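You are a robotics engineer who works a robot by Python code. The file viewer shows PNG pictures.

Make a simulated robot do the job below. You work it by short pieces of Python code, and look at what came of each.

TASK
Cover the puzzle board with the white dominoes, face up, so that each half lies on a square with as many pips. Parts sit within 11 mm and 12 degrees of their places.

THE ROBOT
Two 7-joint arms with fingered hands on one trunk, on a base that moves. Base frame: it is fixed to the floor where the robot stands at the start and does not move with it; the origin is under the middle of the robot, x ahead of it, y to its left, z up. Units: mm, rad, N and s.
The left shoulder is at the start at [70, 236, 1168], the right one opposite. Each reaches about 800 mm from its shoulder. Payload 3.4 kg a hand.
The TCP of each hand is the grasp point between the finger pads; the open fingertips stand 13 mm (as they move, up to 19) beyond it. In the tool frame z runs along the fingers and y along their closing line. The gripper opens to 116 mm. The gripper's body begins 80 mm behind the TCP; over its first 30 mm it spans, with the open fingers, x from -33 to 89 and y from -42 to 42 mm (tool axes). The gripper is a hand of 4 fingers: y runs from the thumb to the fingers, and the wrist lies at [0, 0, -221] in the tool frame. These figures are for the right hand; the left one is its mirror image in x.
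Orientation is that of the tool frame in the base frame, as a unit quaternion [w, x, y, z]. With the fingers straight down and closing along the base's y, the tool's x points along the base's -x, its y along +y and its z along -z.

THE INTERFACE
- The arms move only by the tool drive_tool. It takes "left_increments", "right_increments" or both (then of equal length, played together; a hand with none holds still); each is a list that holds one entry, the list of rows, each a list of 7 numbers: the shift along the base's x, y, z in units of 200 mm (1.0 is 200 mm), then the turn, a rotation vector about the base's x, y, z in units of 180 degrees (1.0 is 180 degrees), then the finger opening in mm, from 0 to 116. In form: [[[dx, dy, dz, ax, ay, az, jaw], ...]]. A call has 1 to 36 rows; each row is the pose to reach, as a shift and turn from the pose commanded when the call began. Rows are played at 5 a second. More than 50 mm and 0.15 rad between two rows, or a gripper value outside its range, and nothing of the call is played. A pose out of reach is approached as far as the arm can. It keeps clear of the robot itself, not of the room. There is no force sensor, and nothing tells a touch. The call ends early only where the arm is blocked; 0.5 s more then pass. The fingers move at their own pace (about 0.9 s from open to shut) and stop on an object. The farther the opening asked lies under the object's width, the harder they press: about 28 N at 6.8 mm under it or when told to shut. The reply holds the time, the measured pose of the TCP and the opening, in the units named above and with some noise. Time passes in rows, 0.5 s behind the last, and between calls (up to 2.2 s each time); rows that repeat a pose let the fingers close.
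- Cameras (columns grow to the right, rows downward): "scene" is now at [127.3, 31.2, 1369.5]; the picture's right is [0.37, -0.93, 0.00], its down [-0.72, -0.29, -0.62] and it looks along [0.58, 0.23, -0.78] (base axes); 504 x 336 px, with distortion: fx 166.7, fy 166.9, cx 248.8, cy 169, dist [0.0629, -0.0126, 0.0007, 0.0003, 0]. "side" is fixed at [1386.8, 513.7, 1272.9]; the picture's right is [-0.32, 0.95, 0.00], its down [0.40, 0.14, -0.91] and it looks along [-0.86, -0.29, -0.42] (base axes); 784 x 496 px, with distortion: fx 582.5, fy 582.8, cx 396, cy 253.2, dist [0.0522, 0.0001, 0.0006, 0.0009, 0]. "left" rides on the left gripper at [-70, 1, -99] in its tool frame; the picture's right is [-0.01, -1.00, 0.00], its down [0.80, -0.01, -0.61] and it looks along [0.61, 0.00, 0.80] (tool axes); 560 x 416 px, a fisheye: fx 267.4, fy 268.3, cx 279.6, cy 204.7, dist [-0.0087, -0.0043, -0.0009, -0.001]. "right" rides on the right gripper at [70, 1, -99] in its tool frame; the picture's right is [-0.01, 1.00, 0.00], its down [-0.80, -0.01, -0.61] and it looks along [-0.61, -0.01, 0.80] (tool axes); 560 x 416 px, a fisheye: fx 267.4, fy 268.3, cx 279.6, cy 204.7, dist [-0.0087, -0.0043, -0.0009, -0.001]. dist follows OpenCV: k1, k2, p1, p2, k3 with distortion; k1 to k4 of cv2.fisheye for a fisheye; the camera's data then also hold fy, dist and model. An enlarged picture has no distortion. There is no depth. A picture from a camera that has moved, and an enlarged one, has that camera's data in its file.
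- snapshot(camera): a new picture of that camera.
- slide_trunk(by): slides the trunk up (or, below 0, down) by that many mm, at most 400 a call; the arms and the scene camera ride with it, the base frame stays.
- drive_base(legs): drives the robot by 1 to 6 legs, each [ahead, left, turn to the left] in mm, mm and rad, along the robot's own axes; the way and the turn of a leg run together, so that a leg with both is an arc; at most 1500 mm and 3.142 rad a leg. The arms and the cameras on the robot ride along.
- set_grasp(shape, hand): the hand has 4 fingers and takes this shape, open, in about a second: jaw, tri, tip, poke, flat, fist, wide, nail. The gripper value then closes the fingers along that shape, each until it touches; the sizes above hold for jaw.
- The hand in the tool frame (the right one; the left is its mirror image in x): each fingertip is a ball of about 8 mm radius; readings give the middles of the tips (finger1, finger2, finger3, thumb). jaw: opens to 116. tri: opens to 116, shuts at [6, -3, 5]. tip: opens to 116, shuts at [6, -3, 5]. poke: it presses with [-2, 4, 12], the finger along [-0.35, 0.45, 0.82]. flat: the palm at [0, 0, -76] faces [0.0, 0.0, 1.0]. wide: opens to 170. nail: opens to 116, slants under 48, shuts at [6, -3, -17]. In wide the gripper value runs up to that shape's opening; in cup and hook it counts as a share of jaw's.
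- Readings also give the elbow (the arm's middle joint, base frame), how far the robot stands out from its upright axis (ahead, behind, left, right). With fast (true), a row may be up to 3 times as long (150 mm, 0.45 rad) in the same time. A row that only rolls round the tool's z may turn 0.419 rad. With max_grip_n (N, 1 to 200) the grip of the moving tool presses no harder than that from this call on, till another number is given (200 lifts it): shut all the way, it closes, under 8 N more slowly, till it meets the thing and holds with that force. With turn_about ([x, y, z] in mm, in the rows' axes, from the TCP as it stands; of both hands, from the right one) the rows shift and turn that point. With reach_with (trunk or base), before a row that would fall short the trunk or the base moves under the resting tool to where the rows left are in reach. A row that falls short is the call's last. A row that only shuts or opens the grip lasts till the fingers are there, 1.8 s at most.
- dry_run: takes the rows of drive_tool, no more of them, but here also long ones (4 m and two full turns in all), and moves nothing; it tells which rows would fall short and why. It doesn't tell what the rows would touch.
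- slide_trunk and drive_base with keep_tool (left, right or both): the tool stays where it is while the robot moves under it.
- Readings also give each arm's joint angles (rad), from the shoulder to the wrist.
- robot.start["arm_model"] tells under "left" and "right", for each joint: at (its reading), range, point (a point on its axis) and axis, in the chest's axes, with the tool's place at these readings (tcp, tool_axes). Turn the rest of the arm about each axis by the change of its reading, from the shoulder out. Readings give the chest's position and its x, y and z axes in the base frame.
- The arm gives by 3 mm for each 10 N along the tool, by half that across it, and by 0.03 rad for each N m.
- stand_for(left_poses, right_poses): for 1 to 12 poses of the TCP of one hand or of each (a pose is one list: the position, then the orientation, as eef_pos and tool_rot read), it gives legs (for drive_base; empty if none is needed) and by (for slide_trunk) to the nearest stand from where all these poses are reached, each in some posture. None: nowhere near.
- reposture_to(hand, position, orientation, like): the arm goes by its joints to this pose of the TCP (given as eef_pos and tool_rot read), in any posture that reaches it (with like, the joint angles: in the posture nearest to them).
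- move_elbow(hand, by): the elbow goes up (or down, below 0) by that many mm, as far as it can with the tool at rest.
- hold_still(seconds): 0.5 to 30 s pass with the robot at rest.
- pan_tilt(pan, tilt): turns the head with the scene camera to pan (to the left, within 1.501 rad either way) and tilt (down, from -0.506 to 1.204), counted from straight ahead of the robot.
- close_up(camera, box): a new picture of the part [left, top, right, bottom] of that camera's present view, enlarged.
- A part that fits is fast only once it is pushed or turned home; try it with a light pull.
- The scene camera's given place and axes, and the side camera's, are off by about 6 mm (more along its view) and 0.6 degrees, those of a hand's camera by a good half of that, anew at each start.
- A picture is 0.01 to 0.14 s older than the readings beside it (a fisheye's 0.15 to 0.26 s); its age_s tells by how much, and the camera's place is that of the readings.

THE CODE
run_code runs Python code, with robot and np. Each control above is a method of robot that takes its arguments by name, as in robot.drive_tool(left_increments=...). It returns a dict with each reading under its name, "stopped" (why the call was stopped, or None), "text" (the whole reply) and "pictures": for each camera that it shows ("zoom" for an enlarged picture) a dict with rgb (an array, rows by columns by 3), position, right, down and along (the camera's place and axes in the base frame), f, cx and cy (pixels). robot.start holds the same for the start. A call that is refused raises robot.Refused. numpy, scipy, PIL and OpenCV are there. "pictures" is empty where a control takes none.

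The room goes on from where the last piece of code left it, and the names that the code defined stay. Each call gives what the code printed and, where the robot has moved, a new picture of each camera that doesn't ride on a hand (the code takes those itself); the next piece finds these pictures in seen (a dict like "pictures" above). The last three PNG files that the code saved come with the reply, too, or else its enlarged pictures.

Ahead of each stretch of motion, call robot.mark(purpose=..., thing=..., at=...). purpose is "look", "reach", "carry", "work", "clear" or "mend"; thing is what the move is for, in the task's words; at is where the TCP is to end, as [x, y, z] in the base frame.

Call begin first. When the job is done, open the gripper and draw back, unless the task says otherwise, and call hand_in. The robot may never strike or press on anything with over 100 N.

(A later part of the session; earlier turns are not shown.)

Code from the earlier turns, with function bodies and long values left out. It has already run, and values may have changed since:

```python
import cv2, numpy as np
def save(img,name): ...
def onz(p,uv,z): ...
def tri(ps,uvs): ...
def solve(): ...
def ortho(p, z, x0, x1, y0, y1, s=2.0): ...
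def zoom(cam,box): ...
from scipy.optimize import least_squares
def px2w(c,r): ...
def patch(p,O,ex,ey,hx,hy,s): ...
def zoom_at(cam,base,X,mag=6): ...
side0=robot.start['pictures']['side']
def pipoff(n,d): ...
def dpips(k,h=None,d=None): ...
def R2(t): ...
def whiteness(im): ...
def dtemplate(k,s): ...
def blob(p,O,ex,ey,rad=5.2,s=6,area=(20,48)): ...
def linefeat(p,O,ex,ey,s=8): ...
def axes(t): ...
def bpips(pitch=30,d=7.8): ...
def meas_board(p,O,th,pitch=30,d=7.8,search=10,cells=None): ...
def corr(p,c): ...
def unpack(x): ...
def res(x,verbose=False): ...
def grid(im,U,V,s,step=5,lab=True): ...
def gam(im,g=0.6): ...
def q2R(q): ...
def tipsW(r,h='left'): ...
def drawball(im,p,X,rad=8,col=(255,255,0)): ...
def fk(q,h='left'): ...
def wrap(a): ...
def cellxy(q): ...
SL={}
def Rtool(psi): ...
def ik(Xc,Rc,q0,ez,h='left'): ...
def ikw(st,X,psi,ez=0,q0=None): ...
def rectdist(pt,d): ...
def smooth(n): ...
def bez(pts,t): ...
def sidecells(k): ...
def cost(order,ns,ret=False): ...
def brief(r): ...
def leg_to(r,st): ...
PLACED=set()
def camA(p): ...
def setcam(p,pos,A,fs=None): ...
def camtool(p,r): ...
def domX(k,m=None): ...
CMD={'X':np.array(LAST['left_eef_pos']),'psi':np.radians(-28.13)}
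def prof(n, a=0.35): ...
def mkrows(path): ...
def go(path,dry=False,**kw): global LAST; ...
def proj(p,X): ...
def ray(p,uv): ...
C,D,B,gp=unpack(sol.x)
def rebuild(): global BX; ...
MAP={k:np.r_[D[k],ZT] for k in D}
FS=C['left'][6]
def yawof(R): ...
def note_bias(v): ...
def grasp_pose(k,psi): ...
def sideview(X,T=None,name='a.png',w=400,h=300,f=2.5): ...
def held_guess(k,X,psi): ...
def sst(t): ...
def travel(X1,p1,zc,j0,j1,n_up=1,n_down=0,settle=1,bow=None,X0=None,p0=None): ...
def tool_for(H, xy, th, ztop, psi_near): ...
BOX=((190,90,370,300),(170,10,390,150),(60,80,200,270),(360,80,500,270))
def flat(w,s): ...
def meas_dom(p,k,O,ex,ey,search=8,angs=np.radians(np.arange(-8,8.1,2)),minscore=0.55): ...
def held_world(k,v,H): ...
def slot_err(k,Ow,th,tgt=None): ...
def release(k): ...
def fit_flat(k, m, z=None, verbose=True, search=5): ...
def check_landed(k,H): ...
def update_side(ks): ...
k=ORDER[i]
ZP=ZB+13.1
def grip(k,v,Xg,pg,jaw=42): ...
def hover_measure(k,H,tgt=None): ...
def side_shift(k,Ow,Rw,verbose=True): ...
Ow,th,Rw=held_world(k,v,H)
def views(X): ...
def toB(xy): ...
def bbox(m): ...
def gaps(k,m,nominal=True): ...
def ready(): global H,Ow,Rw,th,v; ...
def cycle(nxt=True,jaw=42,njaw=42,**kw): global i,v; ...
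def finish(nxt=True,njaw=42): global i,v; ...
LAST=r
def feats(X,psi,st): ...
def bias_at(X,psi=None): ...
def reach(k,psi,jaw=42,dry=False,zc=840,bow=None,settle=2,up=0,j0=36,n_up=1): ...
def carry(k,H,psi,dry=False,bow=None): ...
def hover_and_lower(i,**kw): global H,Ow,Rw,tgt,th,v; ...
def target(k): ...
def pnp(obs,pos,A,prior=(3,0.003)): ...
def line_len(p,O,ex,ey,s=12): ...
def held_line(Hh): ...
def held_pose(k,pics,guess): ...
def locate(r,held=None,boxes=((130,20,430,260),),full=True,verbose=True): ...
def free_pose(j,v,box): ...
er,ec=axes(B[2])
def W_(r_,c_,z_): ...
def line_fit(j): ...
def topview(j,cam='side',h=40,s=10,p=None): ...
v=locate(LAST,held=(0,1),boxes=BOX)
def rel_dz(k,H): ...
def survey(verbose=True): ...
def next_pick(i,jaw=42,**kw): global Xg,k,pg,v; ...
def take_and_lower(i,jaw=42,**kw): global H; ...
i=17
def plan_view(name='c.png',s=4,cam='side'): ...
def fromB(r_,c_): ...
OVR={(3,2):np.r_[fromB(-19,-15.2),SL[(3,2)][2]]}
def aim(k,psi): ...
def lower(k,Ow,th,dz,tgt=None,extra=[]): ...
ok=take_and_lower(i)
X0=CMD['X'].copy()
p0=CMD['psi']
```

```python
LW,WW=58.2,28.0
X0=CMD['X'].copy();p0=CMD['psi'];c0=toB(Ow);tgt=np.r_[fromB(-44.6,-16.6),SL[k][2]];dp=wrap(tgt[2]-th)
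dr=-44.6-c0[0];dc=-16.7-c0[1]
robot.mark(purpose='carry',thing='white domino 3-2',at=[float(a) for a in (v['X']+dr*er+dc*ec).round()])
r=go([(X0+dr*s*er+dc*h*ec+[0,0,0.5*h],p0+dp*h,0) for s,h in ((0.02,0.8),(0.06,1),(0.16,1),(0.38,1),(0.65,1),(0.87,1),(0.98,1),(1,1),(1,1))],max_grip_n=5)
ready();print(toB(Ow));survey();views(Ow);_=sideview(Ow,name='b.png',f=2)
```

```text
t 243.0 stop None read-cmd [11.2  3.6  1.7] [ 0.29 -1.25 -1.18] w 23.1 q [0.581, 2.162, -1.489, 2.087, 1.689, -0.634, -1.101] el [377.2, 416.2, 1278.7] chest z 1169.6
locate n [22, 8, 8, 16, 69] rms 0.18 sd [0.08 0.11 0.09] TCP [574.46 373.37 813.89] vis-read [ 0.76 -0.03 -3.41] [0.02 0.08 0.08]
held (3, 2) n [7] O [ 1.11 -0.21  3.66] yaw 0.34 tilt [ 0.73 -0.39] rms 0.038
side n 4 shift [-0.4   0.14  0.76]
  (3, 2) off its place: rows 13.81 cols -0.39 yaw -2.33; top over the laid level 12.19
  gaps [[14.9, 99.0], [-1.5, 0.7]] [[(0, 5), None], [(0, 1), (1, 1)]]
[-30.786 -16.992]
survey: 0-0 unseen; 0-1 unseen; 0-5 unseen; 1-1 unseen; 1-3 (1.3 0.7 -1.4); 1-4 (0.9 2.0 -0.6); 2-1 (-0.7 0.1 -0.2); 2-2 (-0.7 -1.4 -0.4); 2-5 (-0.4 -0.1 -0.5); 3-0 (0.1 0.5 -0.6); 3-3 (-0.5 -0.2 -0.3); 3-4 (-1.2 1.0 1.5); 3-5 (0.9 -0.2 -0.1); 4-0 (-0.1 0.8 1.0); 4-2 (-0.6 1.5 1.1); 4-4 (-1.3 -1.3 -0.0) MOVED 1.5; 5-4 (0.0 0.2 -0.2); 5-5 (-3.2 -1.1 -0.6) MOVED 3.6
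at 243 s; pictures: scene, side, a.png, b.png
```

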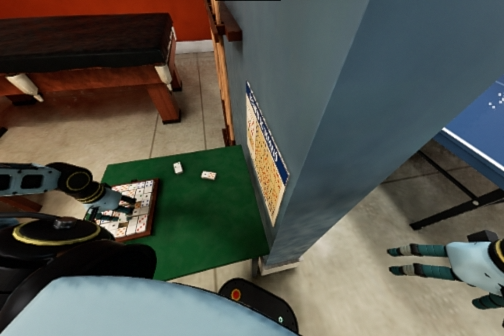

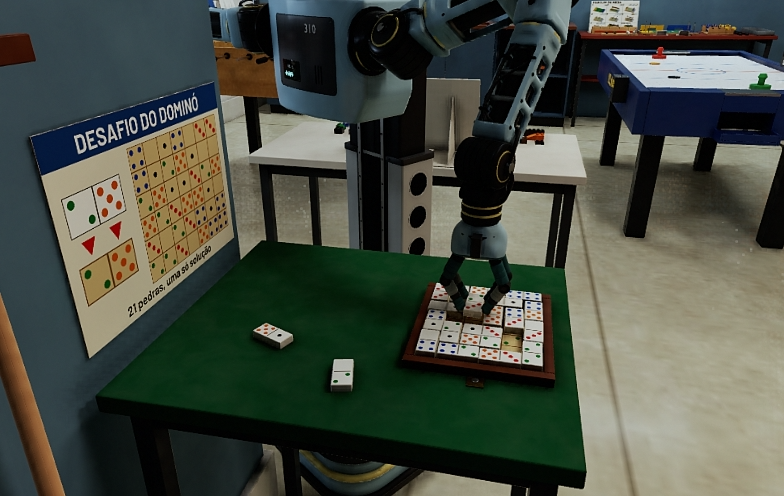

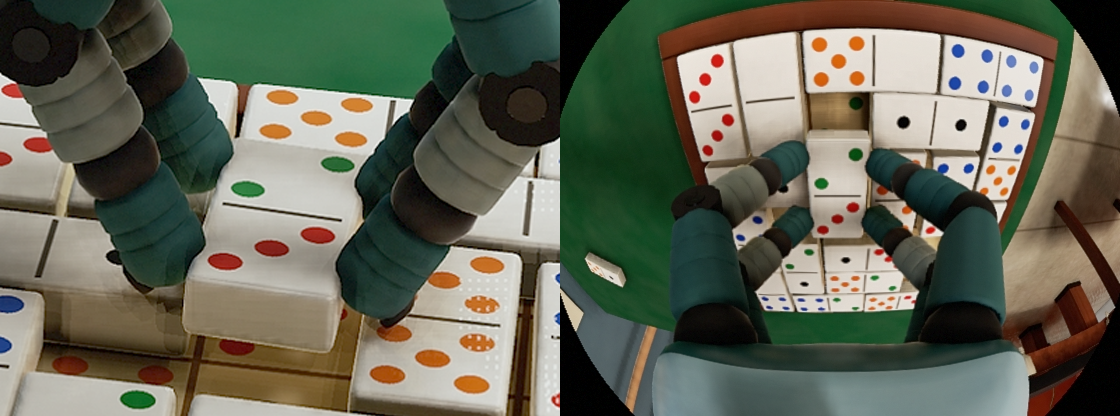

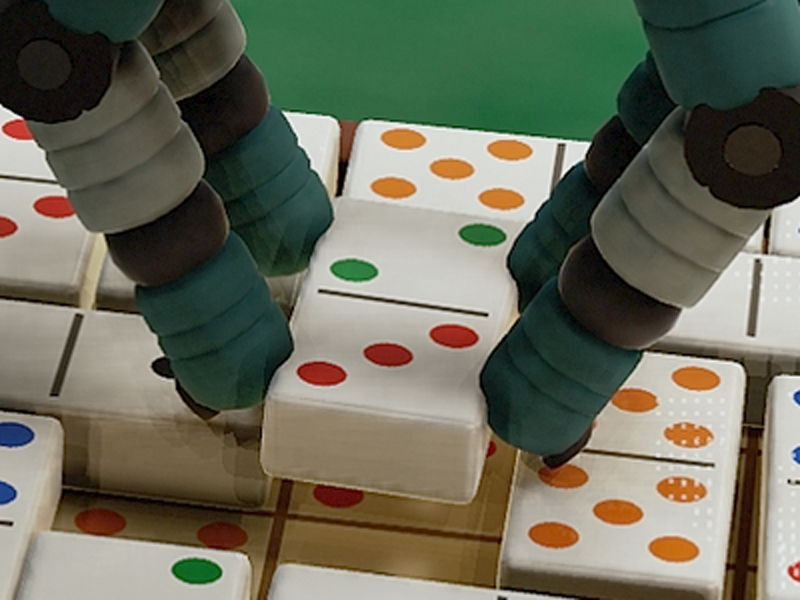

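```python
X0=CMD['X'].copy();p0=CMD['psi']
robot.mark(purpose='mend',thing='white domino 3-2',at=[float(a) for a in (v['X']+1*er+[0,0,2]).round()])
r=go([(X0+d*er+[0,0,z_],p0,0) for d,z_ in ((4,0),(9,0),(13,0),(14.5,0.5),(14.5,3),(14.5,4),(14.5,4))])
print(r['left_fingertips'])
def survey_hand(v,names):
    for j in names:
        m=MAP[j];O=np.r_[m[:2],ZP];got=[]
        for p in v['pics'][-1:]+v['pics'][:-1]:
            q=setcam(p,v['pos'],v['A'],FS);mm=meas_dom(q,j,O,*axes(m[2]),search=5,angs=np.radians([-2,0,2]),minscore=0.6)
            if mm and len(mm[1])>=2: got+= [(i_,onz(q,u,ZP)[0,:2]) for i_,u in mm[1]]
        if len(got)<2: print(j,'unseen by hand');continue
        M=dpips(j)[[g[0] for g in got]];W=np.array([g[1] for g in got])
        s=least_squares(lambda x:(M@R2(x[2]).T+x[:2]-W).ravel(),m[:3]);MAP[j]=np.r_[s.x,ZP];e=toB(s.x)-toB(SL[j])
        print(j,'hand n',len(got),'rms %.2f'%s.fun.std(),e.round(1),np.degrees(wrap(s.x[2]-SL[j][2])).round(1))
survey();v=locate(LAST,held=k,boxes=BOX);survey_hand(v,[(0,5),(1,1),(0,0),(3,3),(0,1),(4,4),(5,5)])
ready();print(toB(Ow));views(Ow);_=sideview(Ow,name='b.png',f=2)
```

```text
t 244.5 stop None read-cmd [-0.2  4.4  1.8] [ 0.24 -0.22 -0.27] w 23.6 q [0.586, 2.135, -1.464, 2.047, 1.724, -0.681, -1.114] el [378.1, 414.8, 1275.2] chest z 1170.1
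[[-19.4, 20.0, 3.8], [19.0, 19.2, 4.0], [19.0, -20.3, 4.8], [-16.9, -18.7, 4.5]]
survey: 0-0 unseen; 0-1 unseen; 0-5 unseen; 1-1 unseen; 1-3 (1.3 0.7 -1.4); 1-4 (0.8 2.0 -0.5); 2-1 (-0.7 0.1 -0.2); 2-2 (-0.6 -1.3 -0.4); 2-5 (-0.4 -0.2 -0.5); 3-0 (0.3 0.5 -0.6); 3-3 (-0.5 -0.1 -0.3); 3-4 (-1.2 1.0 1.5); 3-5 (0.9 -0.2 -0.1); 4-0 (-0.2 0.8 1.0); 4-2 (-0.6 1.5 1.1); 4-4 (-1.0 -1.4 -0.1); 5-4 (0.2 0.3 -0.2); 5-5 (-3.2 -1.0 -0.7)
locate n [23, 8, 7, 16, 67] rms 0.13 sd [0.07 0.11 0.08] TCP [577.71 374.73 815.61] vis-read [ 1.01 -1.17 -5.79] [-0.   -0.1  -0.09]
(0, 5) hand n 14 rms 0.08 [-1.2 -0.5] 0.1
(1, 1) hand n 4 rms 0.08 [-2.5 -1.5] -0.1
(0, 0) hand n 4 rms 0.02 [-0.7 -0.6] 0.1
(3, 3) hand n 15 rms 0.05 [-0.4 -0. ] -0.4
(0, 1) unseen by hand
(4, 4) hand n 10 rms 0.10 [-0.9 -1.3] 0.2
(5, 5) unseen by hand
locate n [26, 13, 7, 18, 70] rms 0.09 sd [0.06 0.1  0.07] TCP [577.69 374.74 815.62] vis-read [ 0.99 -1.16 -5.78] [-0.   -0.1  -0.09]
held (3, 2) n [6] O [ 0.6  -0.19  3.58] yaw -0.59 tilt [ 1.05 -0.11] rms 0.037
side n 6 shift [-0.22 -0.21  0.44]
  (3, 2) off its place: rows 16.75 cols 0.23 yaw -0.64; top over the laid level 13.65
  gaps [[20.5, 99.0], [-0.0, 1.6]] [[(0, 5), None], [(0, 1), (1, 1)]]
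[-27.852 -16.368]
at 245 s; pictures: scene, side, a.png, b.png
```

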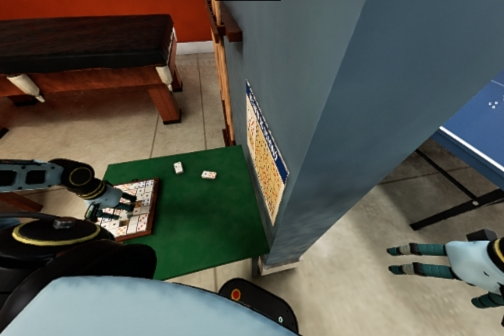

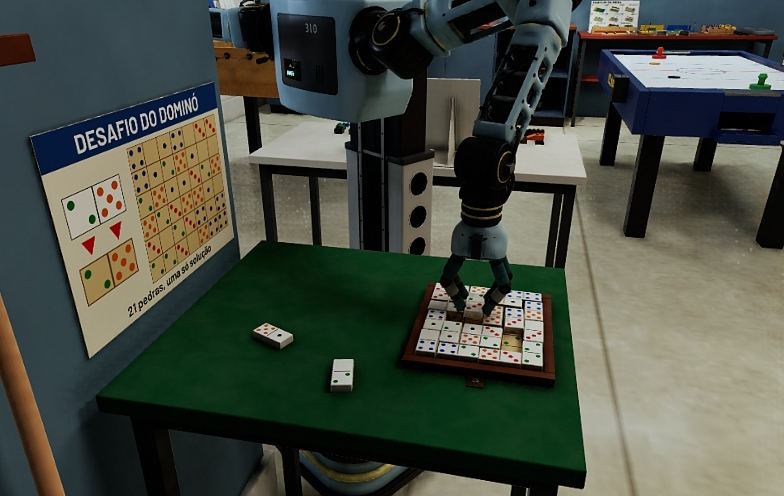

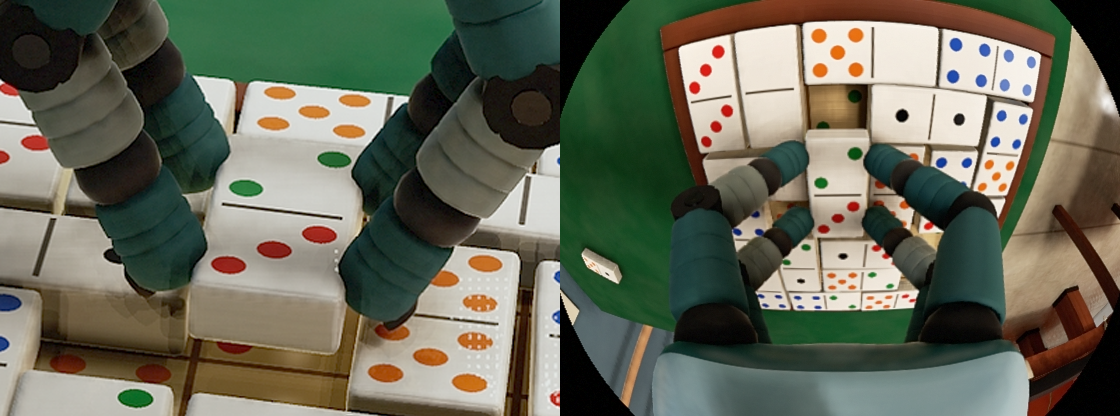

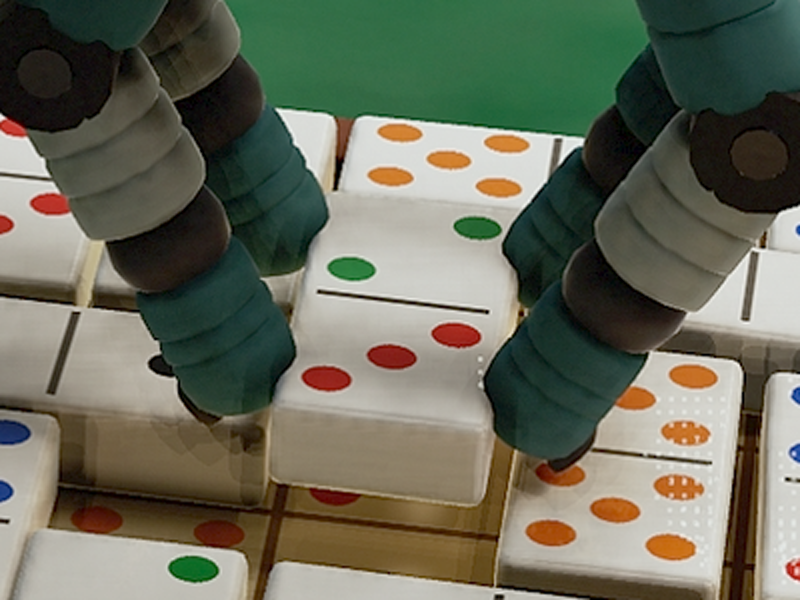

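```python
del OVR[(3,2)]
X0=CMD['X'].copy();p0=CMD['psi'];c0=toB(Ow);tgt=np.r_[fromB(-46.0,-15.5),SL[k][2]];dp=wrap(tgt[2]-th)
dr=-46.0-c0[0];dc=-15.5-c0[1]
robot.mark(purpose='carry',thing='white domino 3-2',at=[float(a) for a in (v['X']+dr*er+dc*ec-[0,0,2]).round()])
r=go([(X0+dr*s*er+dc*s*ec+[0,0,z_],p0+dp*s,0) for s,z_ in ((0.08,2),(0.35,2.5),(0.7,2.5),(0.93,2),(1,1.7),(1,1.5),(1,1.5))])
ready();print(toB(Ow))
if Ow[2]-ZP>13.3 and np.abs(Ow[:2]-tgt[:2]).max()<3:
    lower(k,Ow,th,11.2,tgt,extra=[0]);print(ready(),toB(Ow))
views(Ow);_=sideview(Ow,name='b.png',f=2)
```

```text
t 246.1 stop None read-cmd [12.2  3.6  4.2] [ 0.42 -1.35 -1.02] w 24.1 q [0.585, 2.194, -1.485, 2.108, 1.702, -0.635, -1.105] el [374.1, 413.9, 1284.8] chest z 1169.4
locate n [29, 13, 8, 16, 75] rms 0.14 sd [0.06 0.11 0.09] TCP [571.96 373.67 820.89] vis-read [ 0.96 -0.23 -4.41] [ 0.05 -0.08 -0.13]
held (3, 2) n [7] O [1.23 0.18 3.45] yaw 0.87 tilt [1.41 0.91] rms 0.039
side: not seen
  (3, 2) off its place: rows 13.27 cols -1.46 yaw -2.25; top over the laid level 18.65
  gaps [[15.3, 99.0], [-1.4, 1.4]] [[(0, 5), None], [(0, 1), (1, 1)]]
[-32.727 -16.957]
at 246 s; pictures: scene, side, a.png, b.png
```

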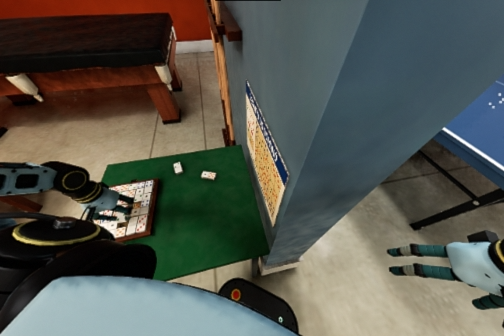

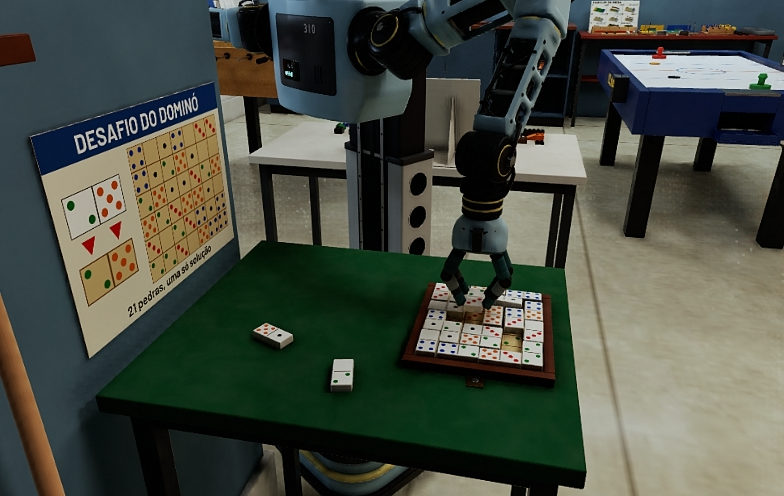

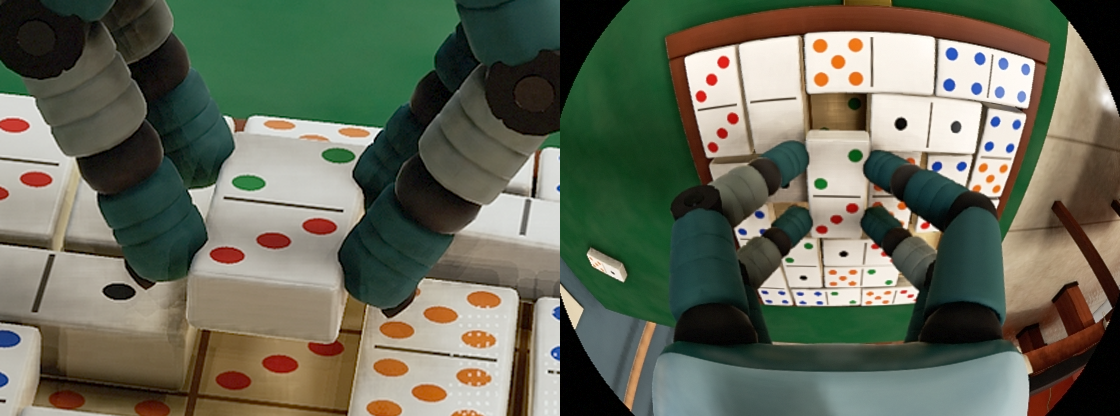

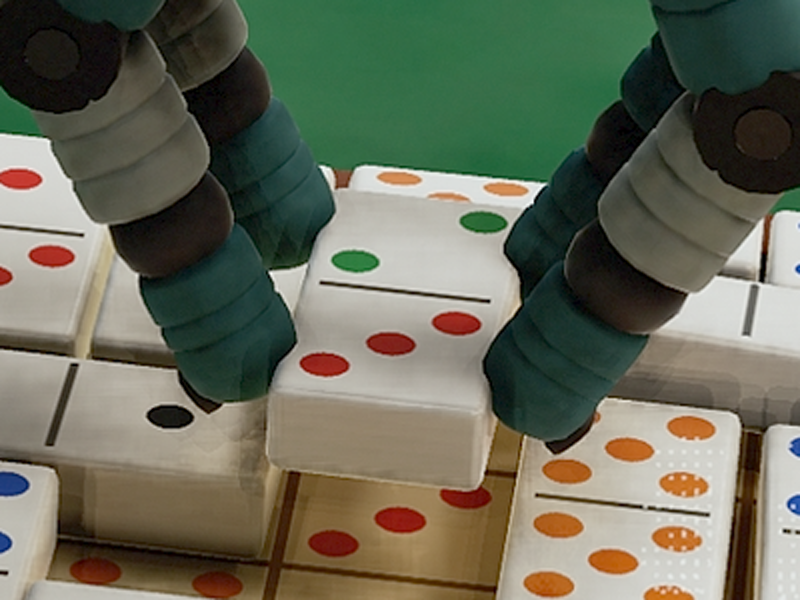

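```python
print(LAST['left_fingertips'])
save(np.hstack([gam(zoom('left',(270,90,400,220))['rgb'],0.7),gam(zoom('left',(290,130,360,200))['rgb'],0.6)]),'a.png')
p=zoom_at('side',side0,np.r_[SL[(1,1)][:2],ZP]);save(cv2.resize(gam(p['rgb'],0.6)[100:400,200:600],None,fx=2.8,fy=2.8,interpolation=cv2.INTER_CUBIC),'b.png')
scn=robot.snapshot(camera='scene')['pictures']['scene'];p=zoom_at('scene',scn,np.r_[SL[(1,1)][:2],ZP]);save(cv2.resize(gam(p['rgb'],0.7),None,fx=2,fy=2,interpolation=cv2.INTER_CUBIC),'c.png')
free_pose((1,1),v,(290,70,430,170));free_pose((0,5),v,(230,10,400,110))
```

```text
[[-18.7, 21.1, 3.9], [19.2, 20.6, 5.4], [19.2, -19.4, 5.0], [-14.2, -18.2, 4.4]]
held (1, 1) n [2] O [-30.19 -45.16  20.48] yaw 89.15 tilt [0. 0.] rms 0.000
  (1, 1) off its place: rows -2.26 cols -0.95 yaw -0.53; top over the laid level 1.08
   tilt [-1.4 -0.5]
held (0, 5) n [7] O [-59.38 -14.79  19.54] yaw 88.44 tilt [-3.89 -0.4 ] rms 0.055
  (0, 5) off its place: rows -2.01 cols -0.44 yaw 0.16; top over the laid level 1.10
   tilt [-5.3 -0.4]
at 246 s; pictures: a.png, b.png, c.png
```

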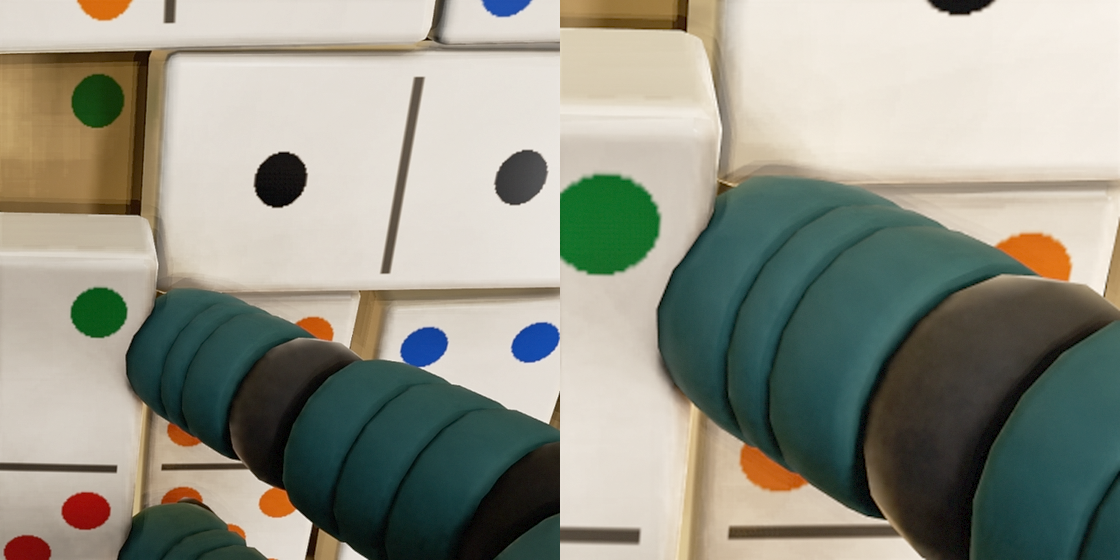

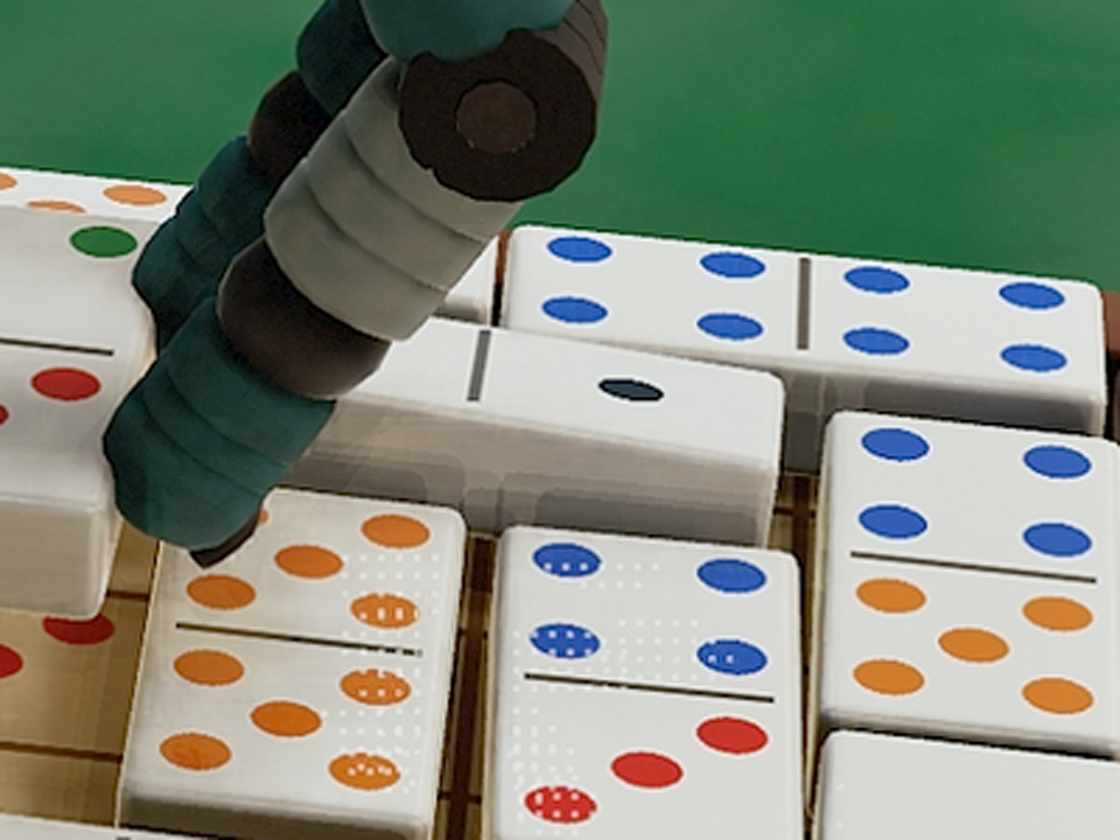

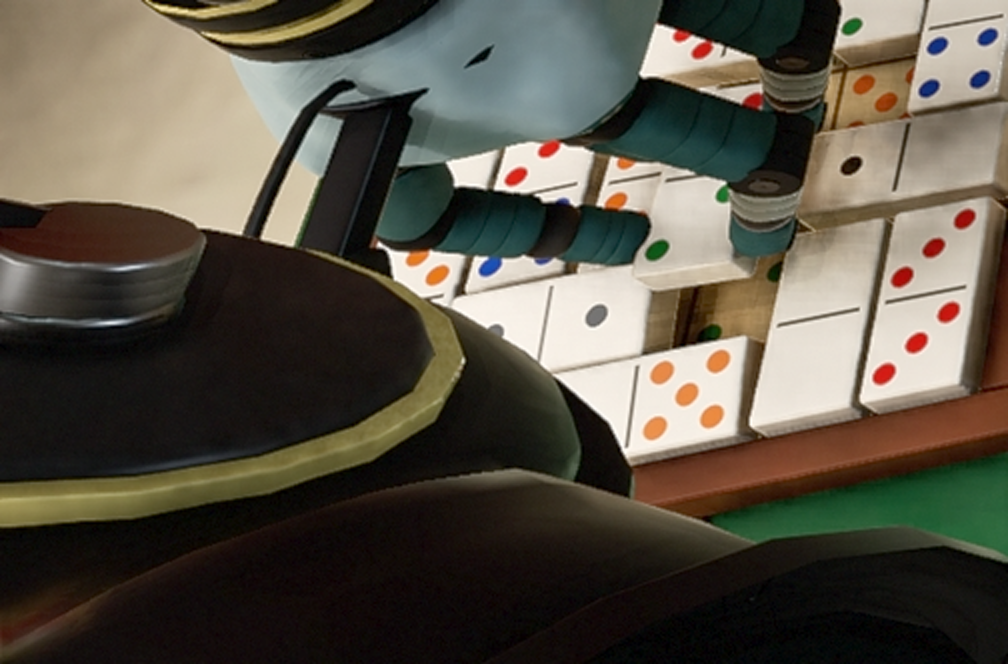

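```python
X0=CMD['X'].copy();p0=CMD['psi']
robot.mark(purpose='mend',thing='white domino 1-1',at=[float(a) for a in (v['X']+13*er).round()])
r=go([(X0+d*er+[0,0,z_],p0,0) for d,z_ in ((3,0),(8,0),(13,0),(18,0.5),(23,2),(26,3),(26.5,3),(26.5,3))])
print(r['left_fingertips'])
survey();ready();print(toB(Ow))
free_pose((1,1),v,(290,50,430,150));free_pose((0,5),v,(230,0,400,100))
p=zoom_at('side',side0,np.r_[SL[(1,1)][:2],ZP]);save(cv2.resize(gam(p['rgb'],0.6)[50:450,150:650],None,fx=2,fy=2,interpolation=cv2.INTER_CUBIC),'b.png')
save(gam(zoom('left',(200,20,440,260))['rgb'],0.8),'a.png')
```

```text
t 248.3 stop None read-cmd [-1.5  3.6  0.4] [ 0.01 -0.11  0.24] w 23.5 q [0.593, 2.129, -1.445, 2.025, 1.754, -0.71, -1.121] el [382.0, 416.8, 1273.2] chest z 1170.6
[[-18.7, 21.1, 3.9], [19.2, 20.6, 5.4], [19.2, -19.4, 5.0], [-18.2, -17.9, 3.3]]
survey: 0-0 unseen; 0-1 unseen; 0-5 unseen; 1-1 unseen; 1-3 (1.3 0.7 -1.4); 1-4 (0.9 2.0 -0.6); 2-1 (-0.7 0.1 -0.2); 2-2 (-0.7 -1.4 -0.4); 2-5 (-0.4 -0.1 -0.5); 3-0 (0.1 0.5 -0.6); 3-3 (-0.5 -0.2 -0.3); 3-4 (-1.1 1.0 1.4); 3-5 (0.9 -0.2 -0.1); 4-0 (-0.1 0.8 1.0); 4-2 (-0.6 1.5 1.1); 4-4 (-0.7 -1.4 -0.1); 5-4 (0.0 0.2 -0.2); 5-5 (-2.8 -1.1 -0.3)
locate n [36, 16, 6, 19, 78] rms 0.12 sd [0.06 0.09 0.07] TCP [584.06 375.57 821.19] vis-read [ 0.46 -1.33 -3.31] [-0.04 -0.05 -0.21]
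held (3, 2) n [6] O [0.6  0.53 3.64] yaw -0.74 tilt [0.91 1.14] rms 0.040
side n 6 shift [ 0.06  0.16 -0.16]
  (3, 2) off its place: rows 24.88 cols -1.17 yaw 0.54; top over the laid level 18.57
  gaps [[27.3, 99.0], [-0.3, 2.0]] [[(0, 5), None], [(0, 1), (1, 1)]]
[-21.12  -16.668]
held (1, 1) n [4] O [-40.02 -44.72  22.67] yaw -87.67 tilt [-0.16 -0.23] rms 0.034
  (1, 1) off its place: rows -1.27 cols -1.62 yaw -2.54; top over the laid level -0.46
   tilt [-0.4  0.2]
held (0, 5) n [7] O [-69.79 -15.77  22.73] yaw 89.62 tilt [ 0.19 -0.36] rms 0.052
  (0, 5) off its place: rows -0.97 cols -0.29 yaw 0.17; top over the laid level -0.58
   tilt [-0.   0.4]
at 248 s; pictures: scene, side, b.png, a.png
```

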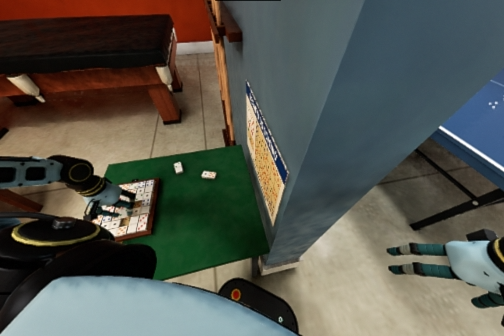

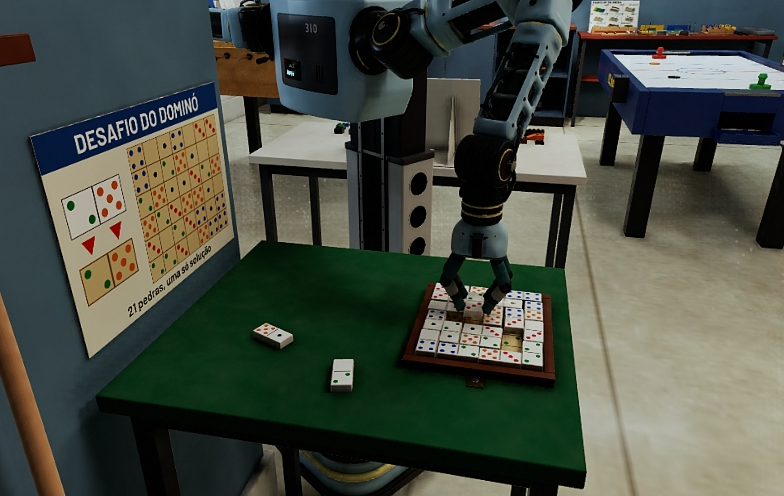

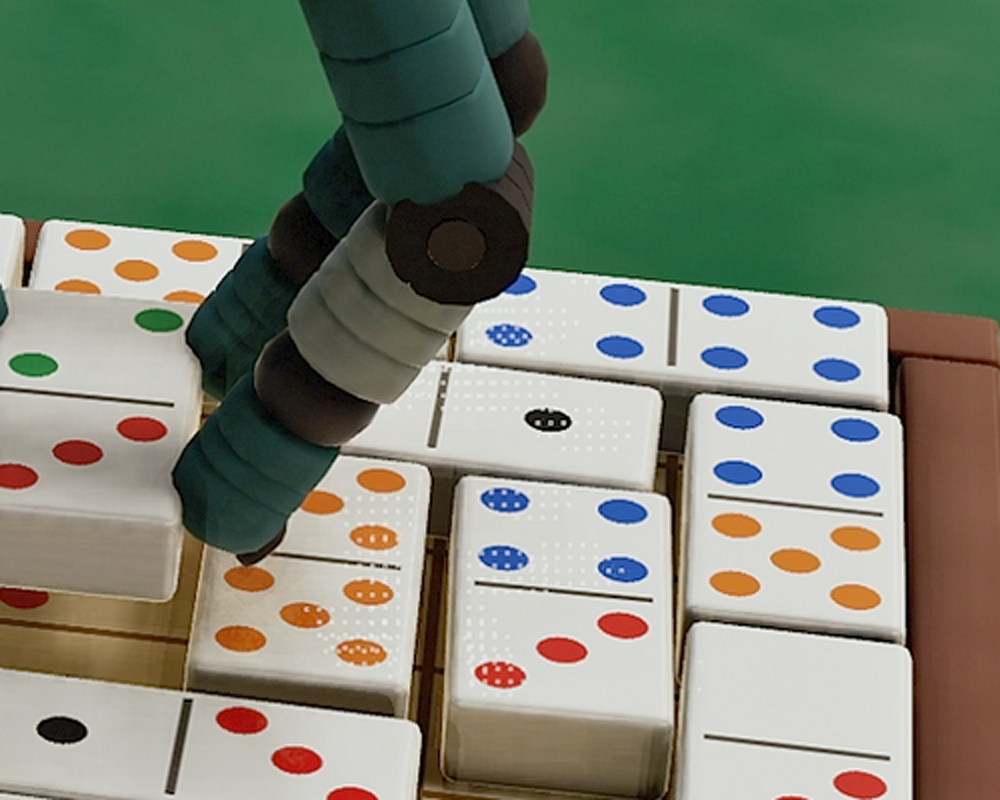

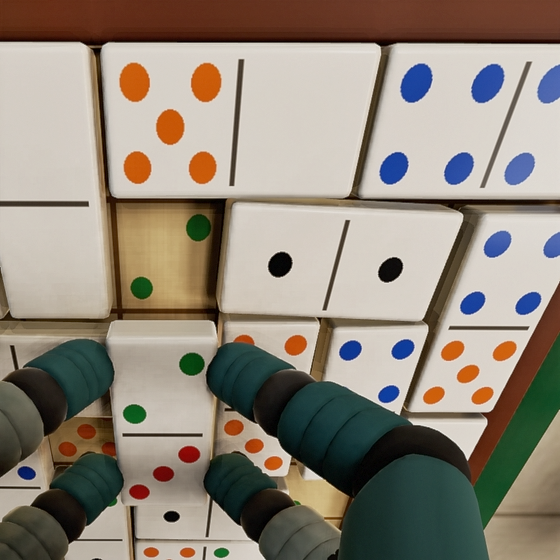

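```python
survey_hand(v,[(0,5),(1,1),(0,0),(3,3),(4,4)])
def corners(m): return np.array([toB(m[:2]+R2(m[2])@[a*LW/2,b*WW/2]) for a,b in((1,1),(1,-1),(-1,-1),(-1,1))])
def sep(m1,m2):
    A_,B_=corners(m1),corners(m2);best=-99
    for P_,Q_ in((A_,B_),(B_,A_)):
        for a in range(4):
            e=P_[(a+1)%4]-P_[a];n=np.array([e[1],-e[0]]);n/=np.linalg.norm(n)
            if n@(P_[a]-P_.mean(0))<0: n=-n
            best=max(best,((Q_-P_[a])@n).min())
    return best
def clear(k,m): return {j:round(float(sep(m,MAP[j])),2) for j in sorted(PLACED) if j!=k and sep(m,MAP[j])<4.5}
tgt=np.r_[fromB(-46.0,-15.95),SL[k][2]];print(clear(k,tgt))
X0=CMD['X'].copy();p0=CMD['psi'];d=np.r_[tgt[:2]-Ow[:2],0];dp=wrap(tgt[2]-th)
robot.mark(purpose='carry',thing='white domino 3-2',at=[float(a) for a in (v['X']+d-[0,0,7]).round()])
r=go([(X0+d*s+[0,0,z_],p0+dp*s,0) for s,z_ in ((0.1,0),(0.38,0),(0.72,0),(0.94,-0.5),(1,-1.5),(1,-2),(1,-2))])
ready();print(toB(Ow),clear(k,np.r_[Ow[:2],th]),r['left_fingertips']);views(Ow)
```

```text
(0, 5) hand n 14 rms 0.05 [-1.  -0.4] 0.1
(1, 1) hand n 4 rms 0.02 [-1.5 -1.8] -2.5
(0, 0) hand n 4 rms 0.02 [-0.9 -0.6] -0.0
(3, 3) hand n 8 rms 0.04 [-0.6 -0.1] -0.4
(4, 4) hand n 10 rms 0.05 [-0.9 -1.3] -0.1
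{(0, 0): 1.95, (0, 1): 0.72, (0, 5): 2.32, (1, 1): 0.59, (5, 5): 1.97}
t 250.4 stop None read-cmd [-1.2  2.8  0.8] [0.   0.   0.32] w 23.8 q [0.581, 2.183, -1.496, 2.1, 1.719, -0.648, -1.108] el [375.5, 413.0, 1287.2] chest z 1170.6
locate n [26, 14, 8, 19, 67] rms 0.09 sd [0.06 0.1  0.07] TCP [559.27 374.45 819.16] vis-read [ 0.17  0.45 -3.74] [ 0.02 -0.16 -0.22]
held (3, 2) n [6] O [0.59 0.35 3.71] yaw -0.73 tilt [0.97 0.97] rms 0.040
side n 6 shift [ 0.11 -0.02 -0.2 ]
  (3, 2) off its place: rows 0.14 cols 1.04 yaw 0.05; top over the laid level 16.42
  gaps [[2.4, 99.0], [1.7, -0.5]] [[(0, 5), None], [(0, 1), (1, 1)]]
[-45.861 -14.914] {(0, 0): 2.96, (0, 1): 1.76, (0, 5): 2.47, (1, 1): -0.44, (5, 5): 0.91} [[-18.7, 21.1, 3.9], [19.2, 20.6, 5.4], [19.2, -19.4, 5.0], [-18.2, -17.9, 3.3]]
at 250 s; pictures: scene, side, a.png
```

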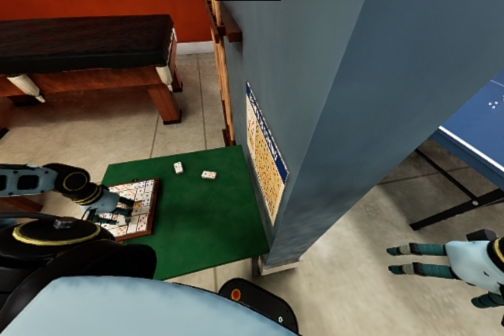

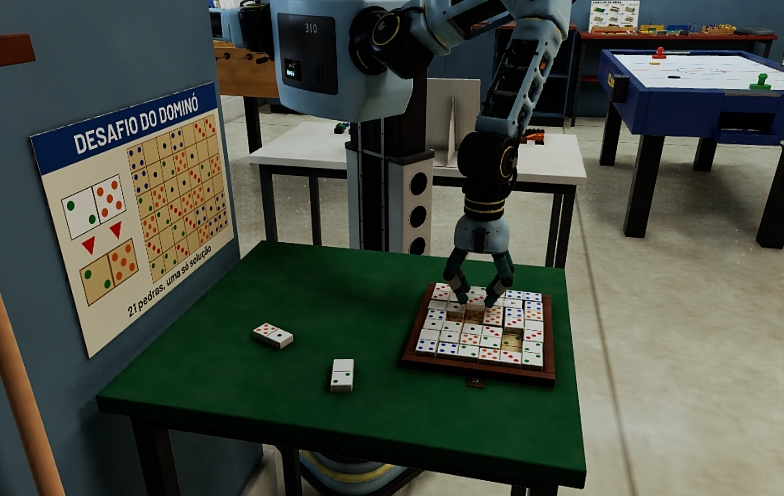

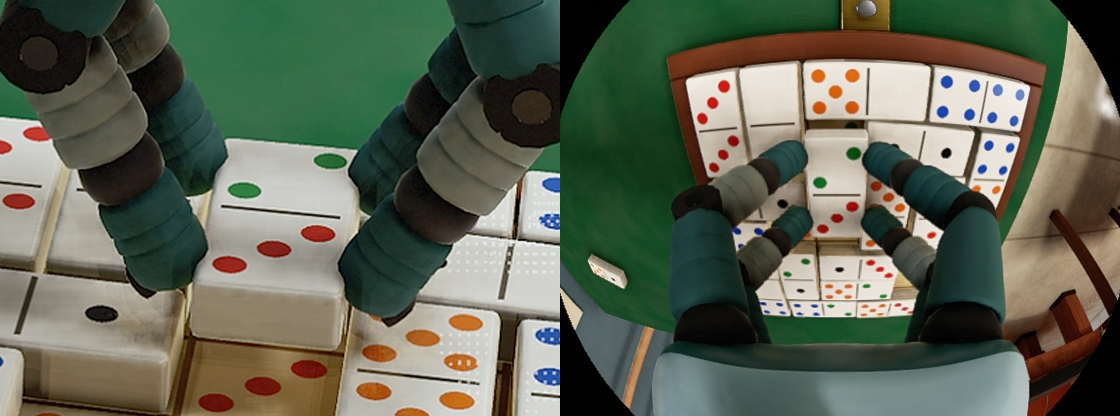

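```python
def nudge(dz,rows=(0.6,1,1,1),**kw):
    d=np.r_[tgt[:2],ZP+dz]-Ow;dp=wrap(tgt[2]-th);X0=CMD['X'].copy();p0=CMD['psi']
    go([(X0+d*np.array([1,1,s]),p0+dp,0) for s in rows],**kw);ready();c=clear(k,np.r_[Ow[:2],th]);print(toB(Ow).round(2),c);return c
tgt=np.r_[fromB(-46.0,-16.0),SL[k][2]]
c=nudge(14.2)
if min(c.values())>0.1: c=nudge(11.2)
views(Ow);_=sideview(Ow,name='b.png',f=2)
```

```text
t 251.8 stop None read-cmd [-0.4  2.7  1.9] [0.   0.   0.37] w 23.4 q [0.576, 2.176, -1.496, 2.103, 1.709, -0.642, -1.096] el [374.1, 413.1, 1282.3] chest z 1170.6
locate n [22, 13, 8, 18, 72] rms 0.09 sd [0.06 0.09 0.07] TCP [558.81 372.75 816.91] vis-read [-1.09 -0.05 -4.79] [ 0.02 -0.16 -0.22]
held (3, 2) n [6] O [0.59 0.35 3.71] yaw -0.75 tilt [0.87 1.1 ] rms 0.040
side n 6 shift [ 0.09 -0.09 -0.13]
  (3, 2) off its place: rows -0.53 cols -0.61 yaw 0.08; top over the laid level 14.25
  gaps [[1.8, 99.0], [0.0, 1.2]] [[(0, 5), None], [(0, 1), (1, 1)]]
[-46.53 -16.61] {(0, 0): 1.25, (0, 1): 0.06, (0, 5): 1.8, (1, 1): 1.25, (5, 5): 2.6}
at 252 s; pictures: scene, side, a.png, b.png
```

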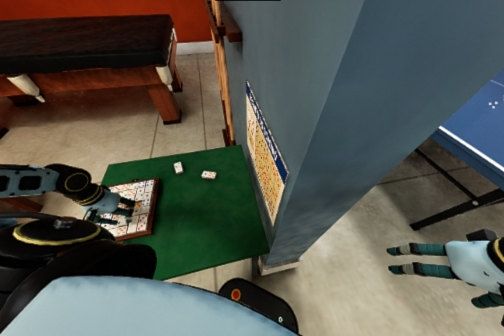

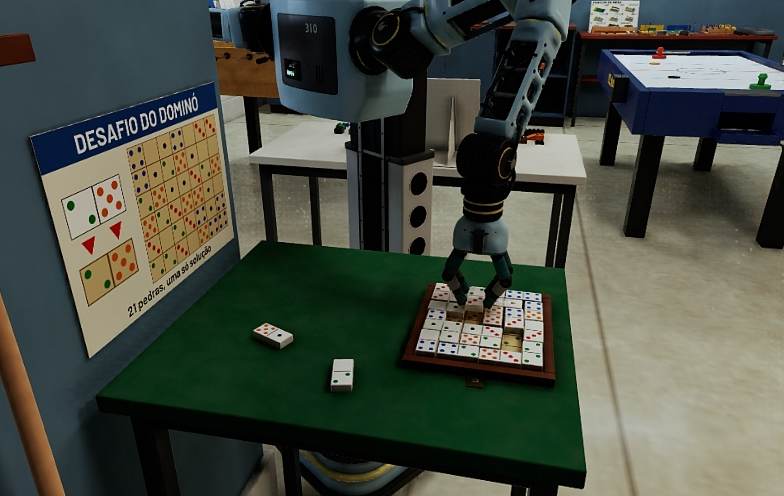

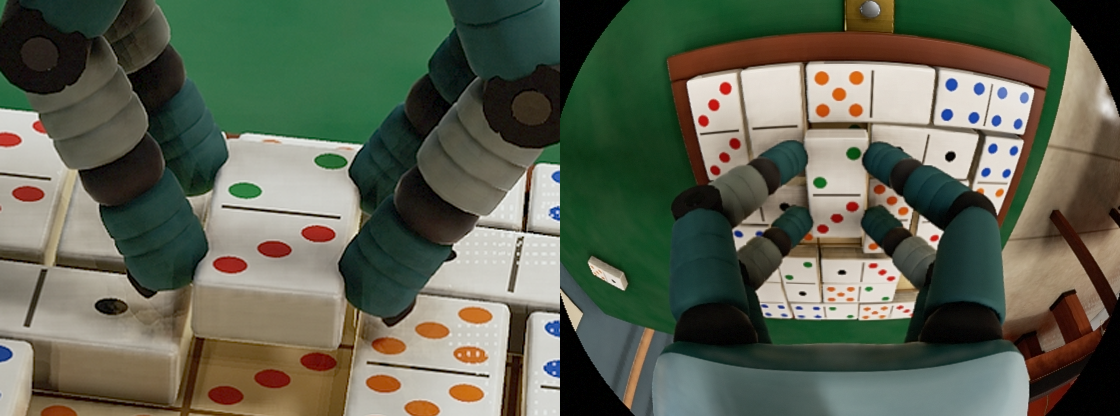

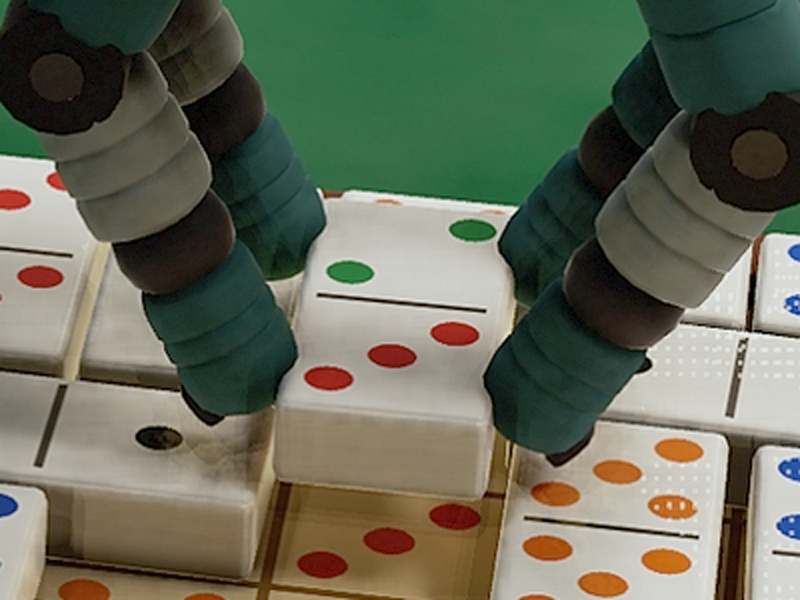

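```python
tgt=np.r_[fromB(-46.3,-16.3),SL[k][2]]
c=nudge(11.1,rows=(0.3,0.8,1,1));views(Ow);_=sideview(Ow,name='b.png',f=2)
```

```text
t 253.3 stop None read-cmd [-0.7  3.2  0.8] [0.   0.   0.45] w 23.4 q [0.572, 2.166, -1.499, 2.096, 1.702, -0.635, -1.089] el [376.9, 413.4, 1282.8] chest z 1170.6
locate n [21, 13, 7, 18, 64] rms 0.09 sd [0.06 0.1  0.07] TCP [559.45 372.8  813.56] vis-read [-0.35 -0.8  -3.94] [ 0.03 -0.16 -0.21]
held (3, 2) n [6] O [0.57 0.38 3.64] yaw -0.71 tilt [0.69 1.3 ] rms 0.040
side n 6 shift [ 0.13 -0.06 -0.18]
  (3, 2) off its place: rows 0.43 cols -0.35 yaw 0.03; top over the laid level 10.92
  gaps [[2.4, 99.0], [0.0, 1.3]] [[(0, 5), None], [(0, 1), (1, 1)]]
[-45.87 -16.65] {(0, 0): 1.24, (0, 1): 0.02, (0, 5): 2.45, (1, 1): 1.29, (5, 5): 2.65}
at 253 s; pictures: scene, side, a.png, b.png
```

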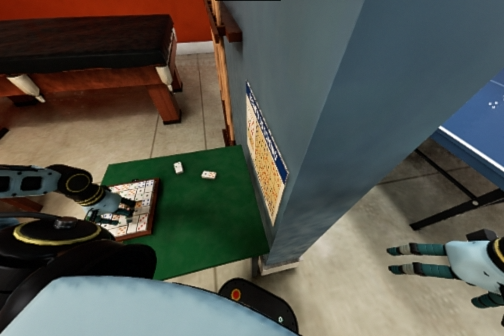

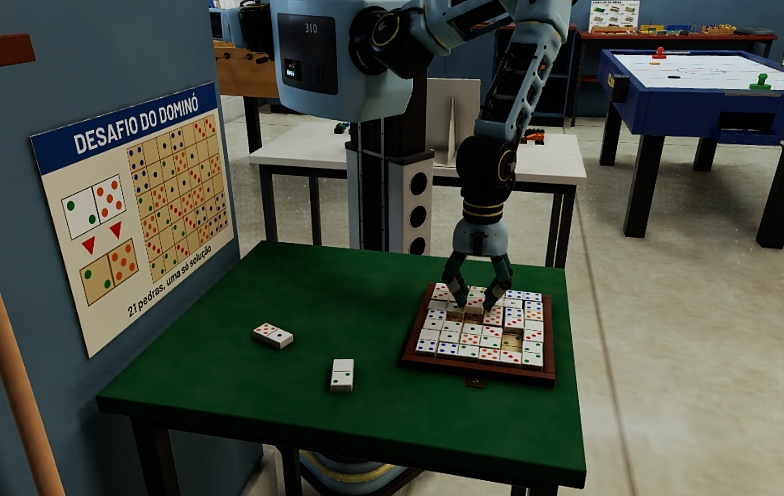

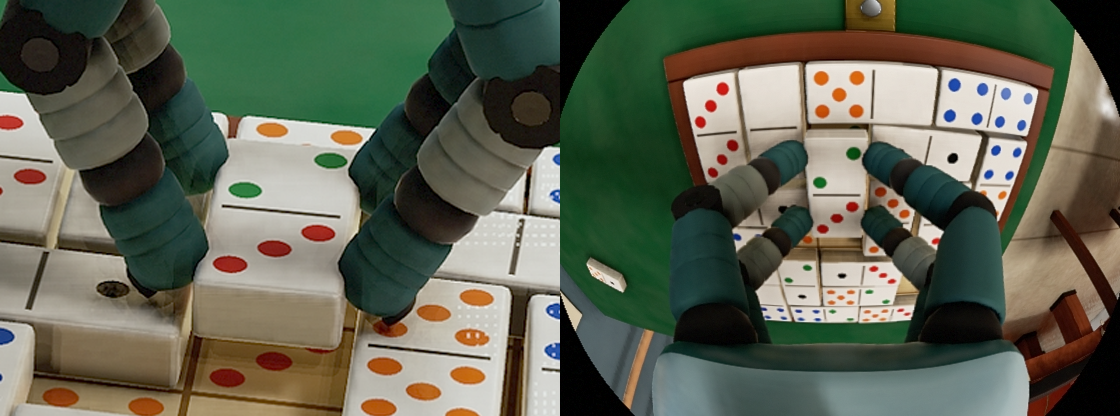

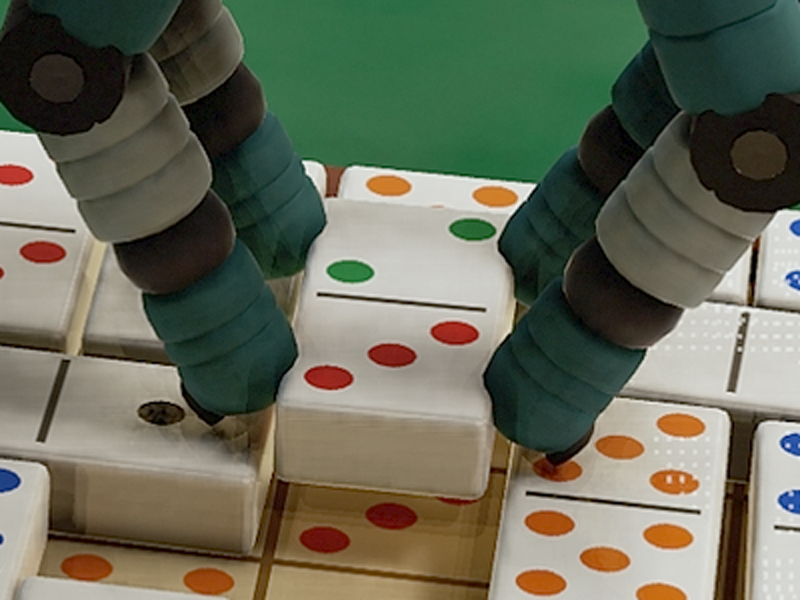

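```python
print(finish(nxt=False));survey();v=locate(LAST,boxes=BOX);survey_hand(v,[(0,5),(1,1),(0,0),(0,1),(5,5),(3,2)]);views(np.r_[SL[k][:2],ZP])
```

```text
t 254.8 stop None read-cmd [-1.4  4.4  0.1] [0.   0.   0.45] w 35.7 q [0.576, 2.175, -1.496, 2.101, 1.709, -0.641, -1.096] el [374.5, 414.8, 1283.2] chest z 1170.6
held (3, 2) n [7] O [-0.15  0.65 16.83] yaw -1.02 tilt [0.71 0.43] rms 0.035
  (3, 2) off its place: rows -1.55 cols -1.60 yaw 0.37; top over the laid level 0.03
   tilt [ 0.5 -0.4]
True
survey: 0-0 unseen; 0-1 (1.5 -0.6 -1.0) MOVED 1.1; 0-5 unseen; 1-1 unseen; 1-3 (1.3 0.7 -1.5); 1-4 (0.9 2.0 -0.6); 2-1 (-0.7 0.1 -0.2); 2-2 (-0.6 -1.3 -0.4); 2-5 (-0.4 -0.2 -0.5); 3-0 (0.3 0.5 -0.6); 3-2 (-1.5 -1.7 0.2); 3-3 (-0.5 -0.2 -0.3); 3-4 (-1.1 1.0 1.4); 3-5 (0.9 -0.2 -0.1); 4-0 (-0.2 0.8 1.0); 4-2 (-0.6 1.5 1.1); 4-4 (-0.7 -1.4 -0.1); 5-4 (0.2 0.3 -0.2); 5-5 (-2.8 -1.0 -0.2)
locate n [30, 17, 8, 17, 78] rms 0.12 sd [0.06 0.1  0.07] TCP [559.4  372.92 815.63] vis-read [ 0.3  -1.88 -4.17] [ 0.02 -0.2  -0.2 ]
(0, 5) hand n 14 rms 0.06 [-0.9 -0.5] 0.1
(1, 1) unseen by hand
(0, 0) unseen by hand
(0, 1) unseen by hand
(5, 5) unseen by hand
(3, 2) hand n 14 rms 0.09 [-1.5 -1.7] 0.2
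at 255 s; pictures: scene, side, b.png, a.png
```

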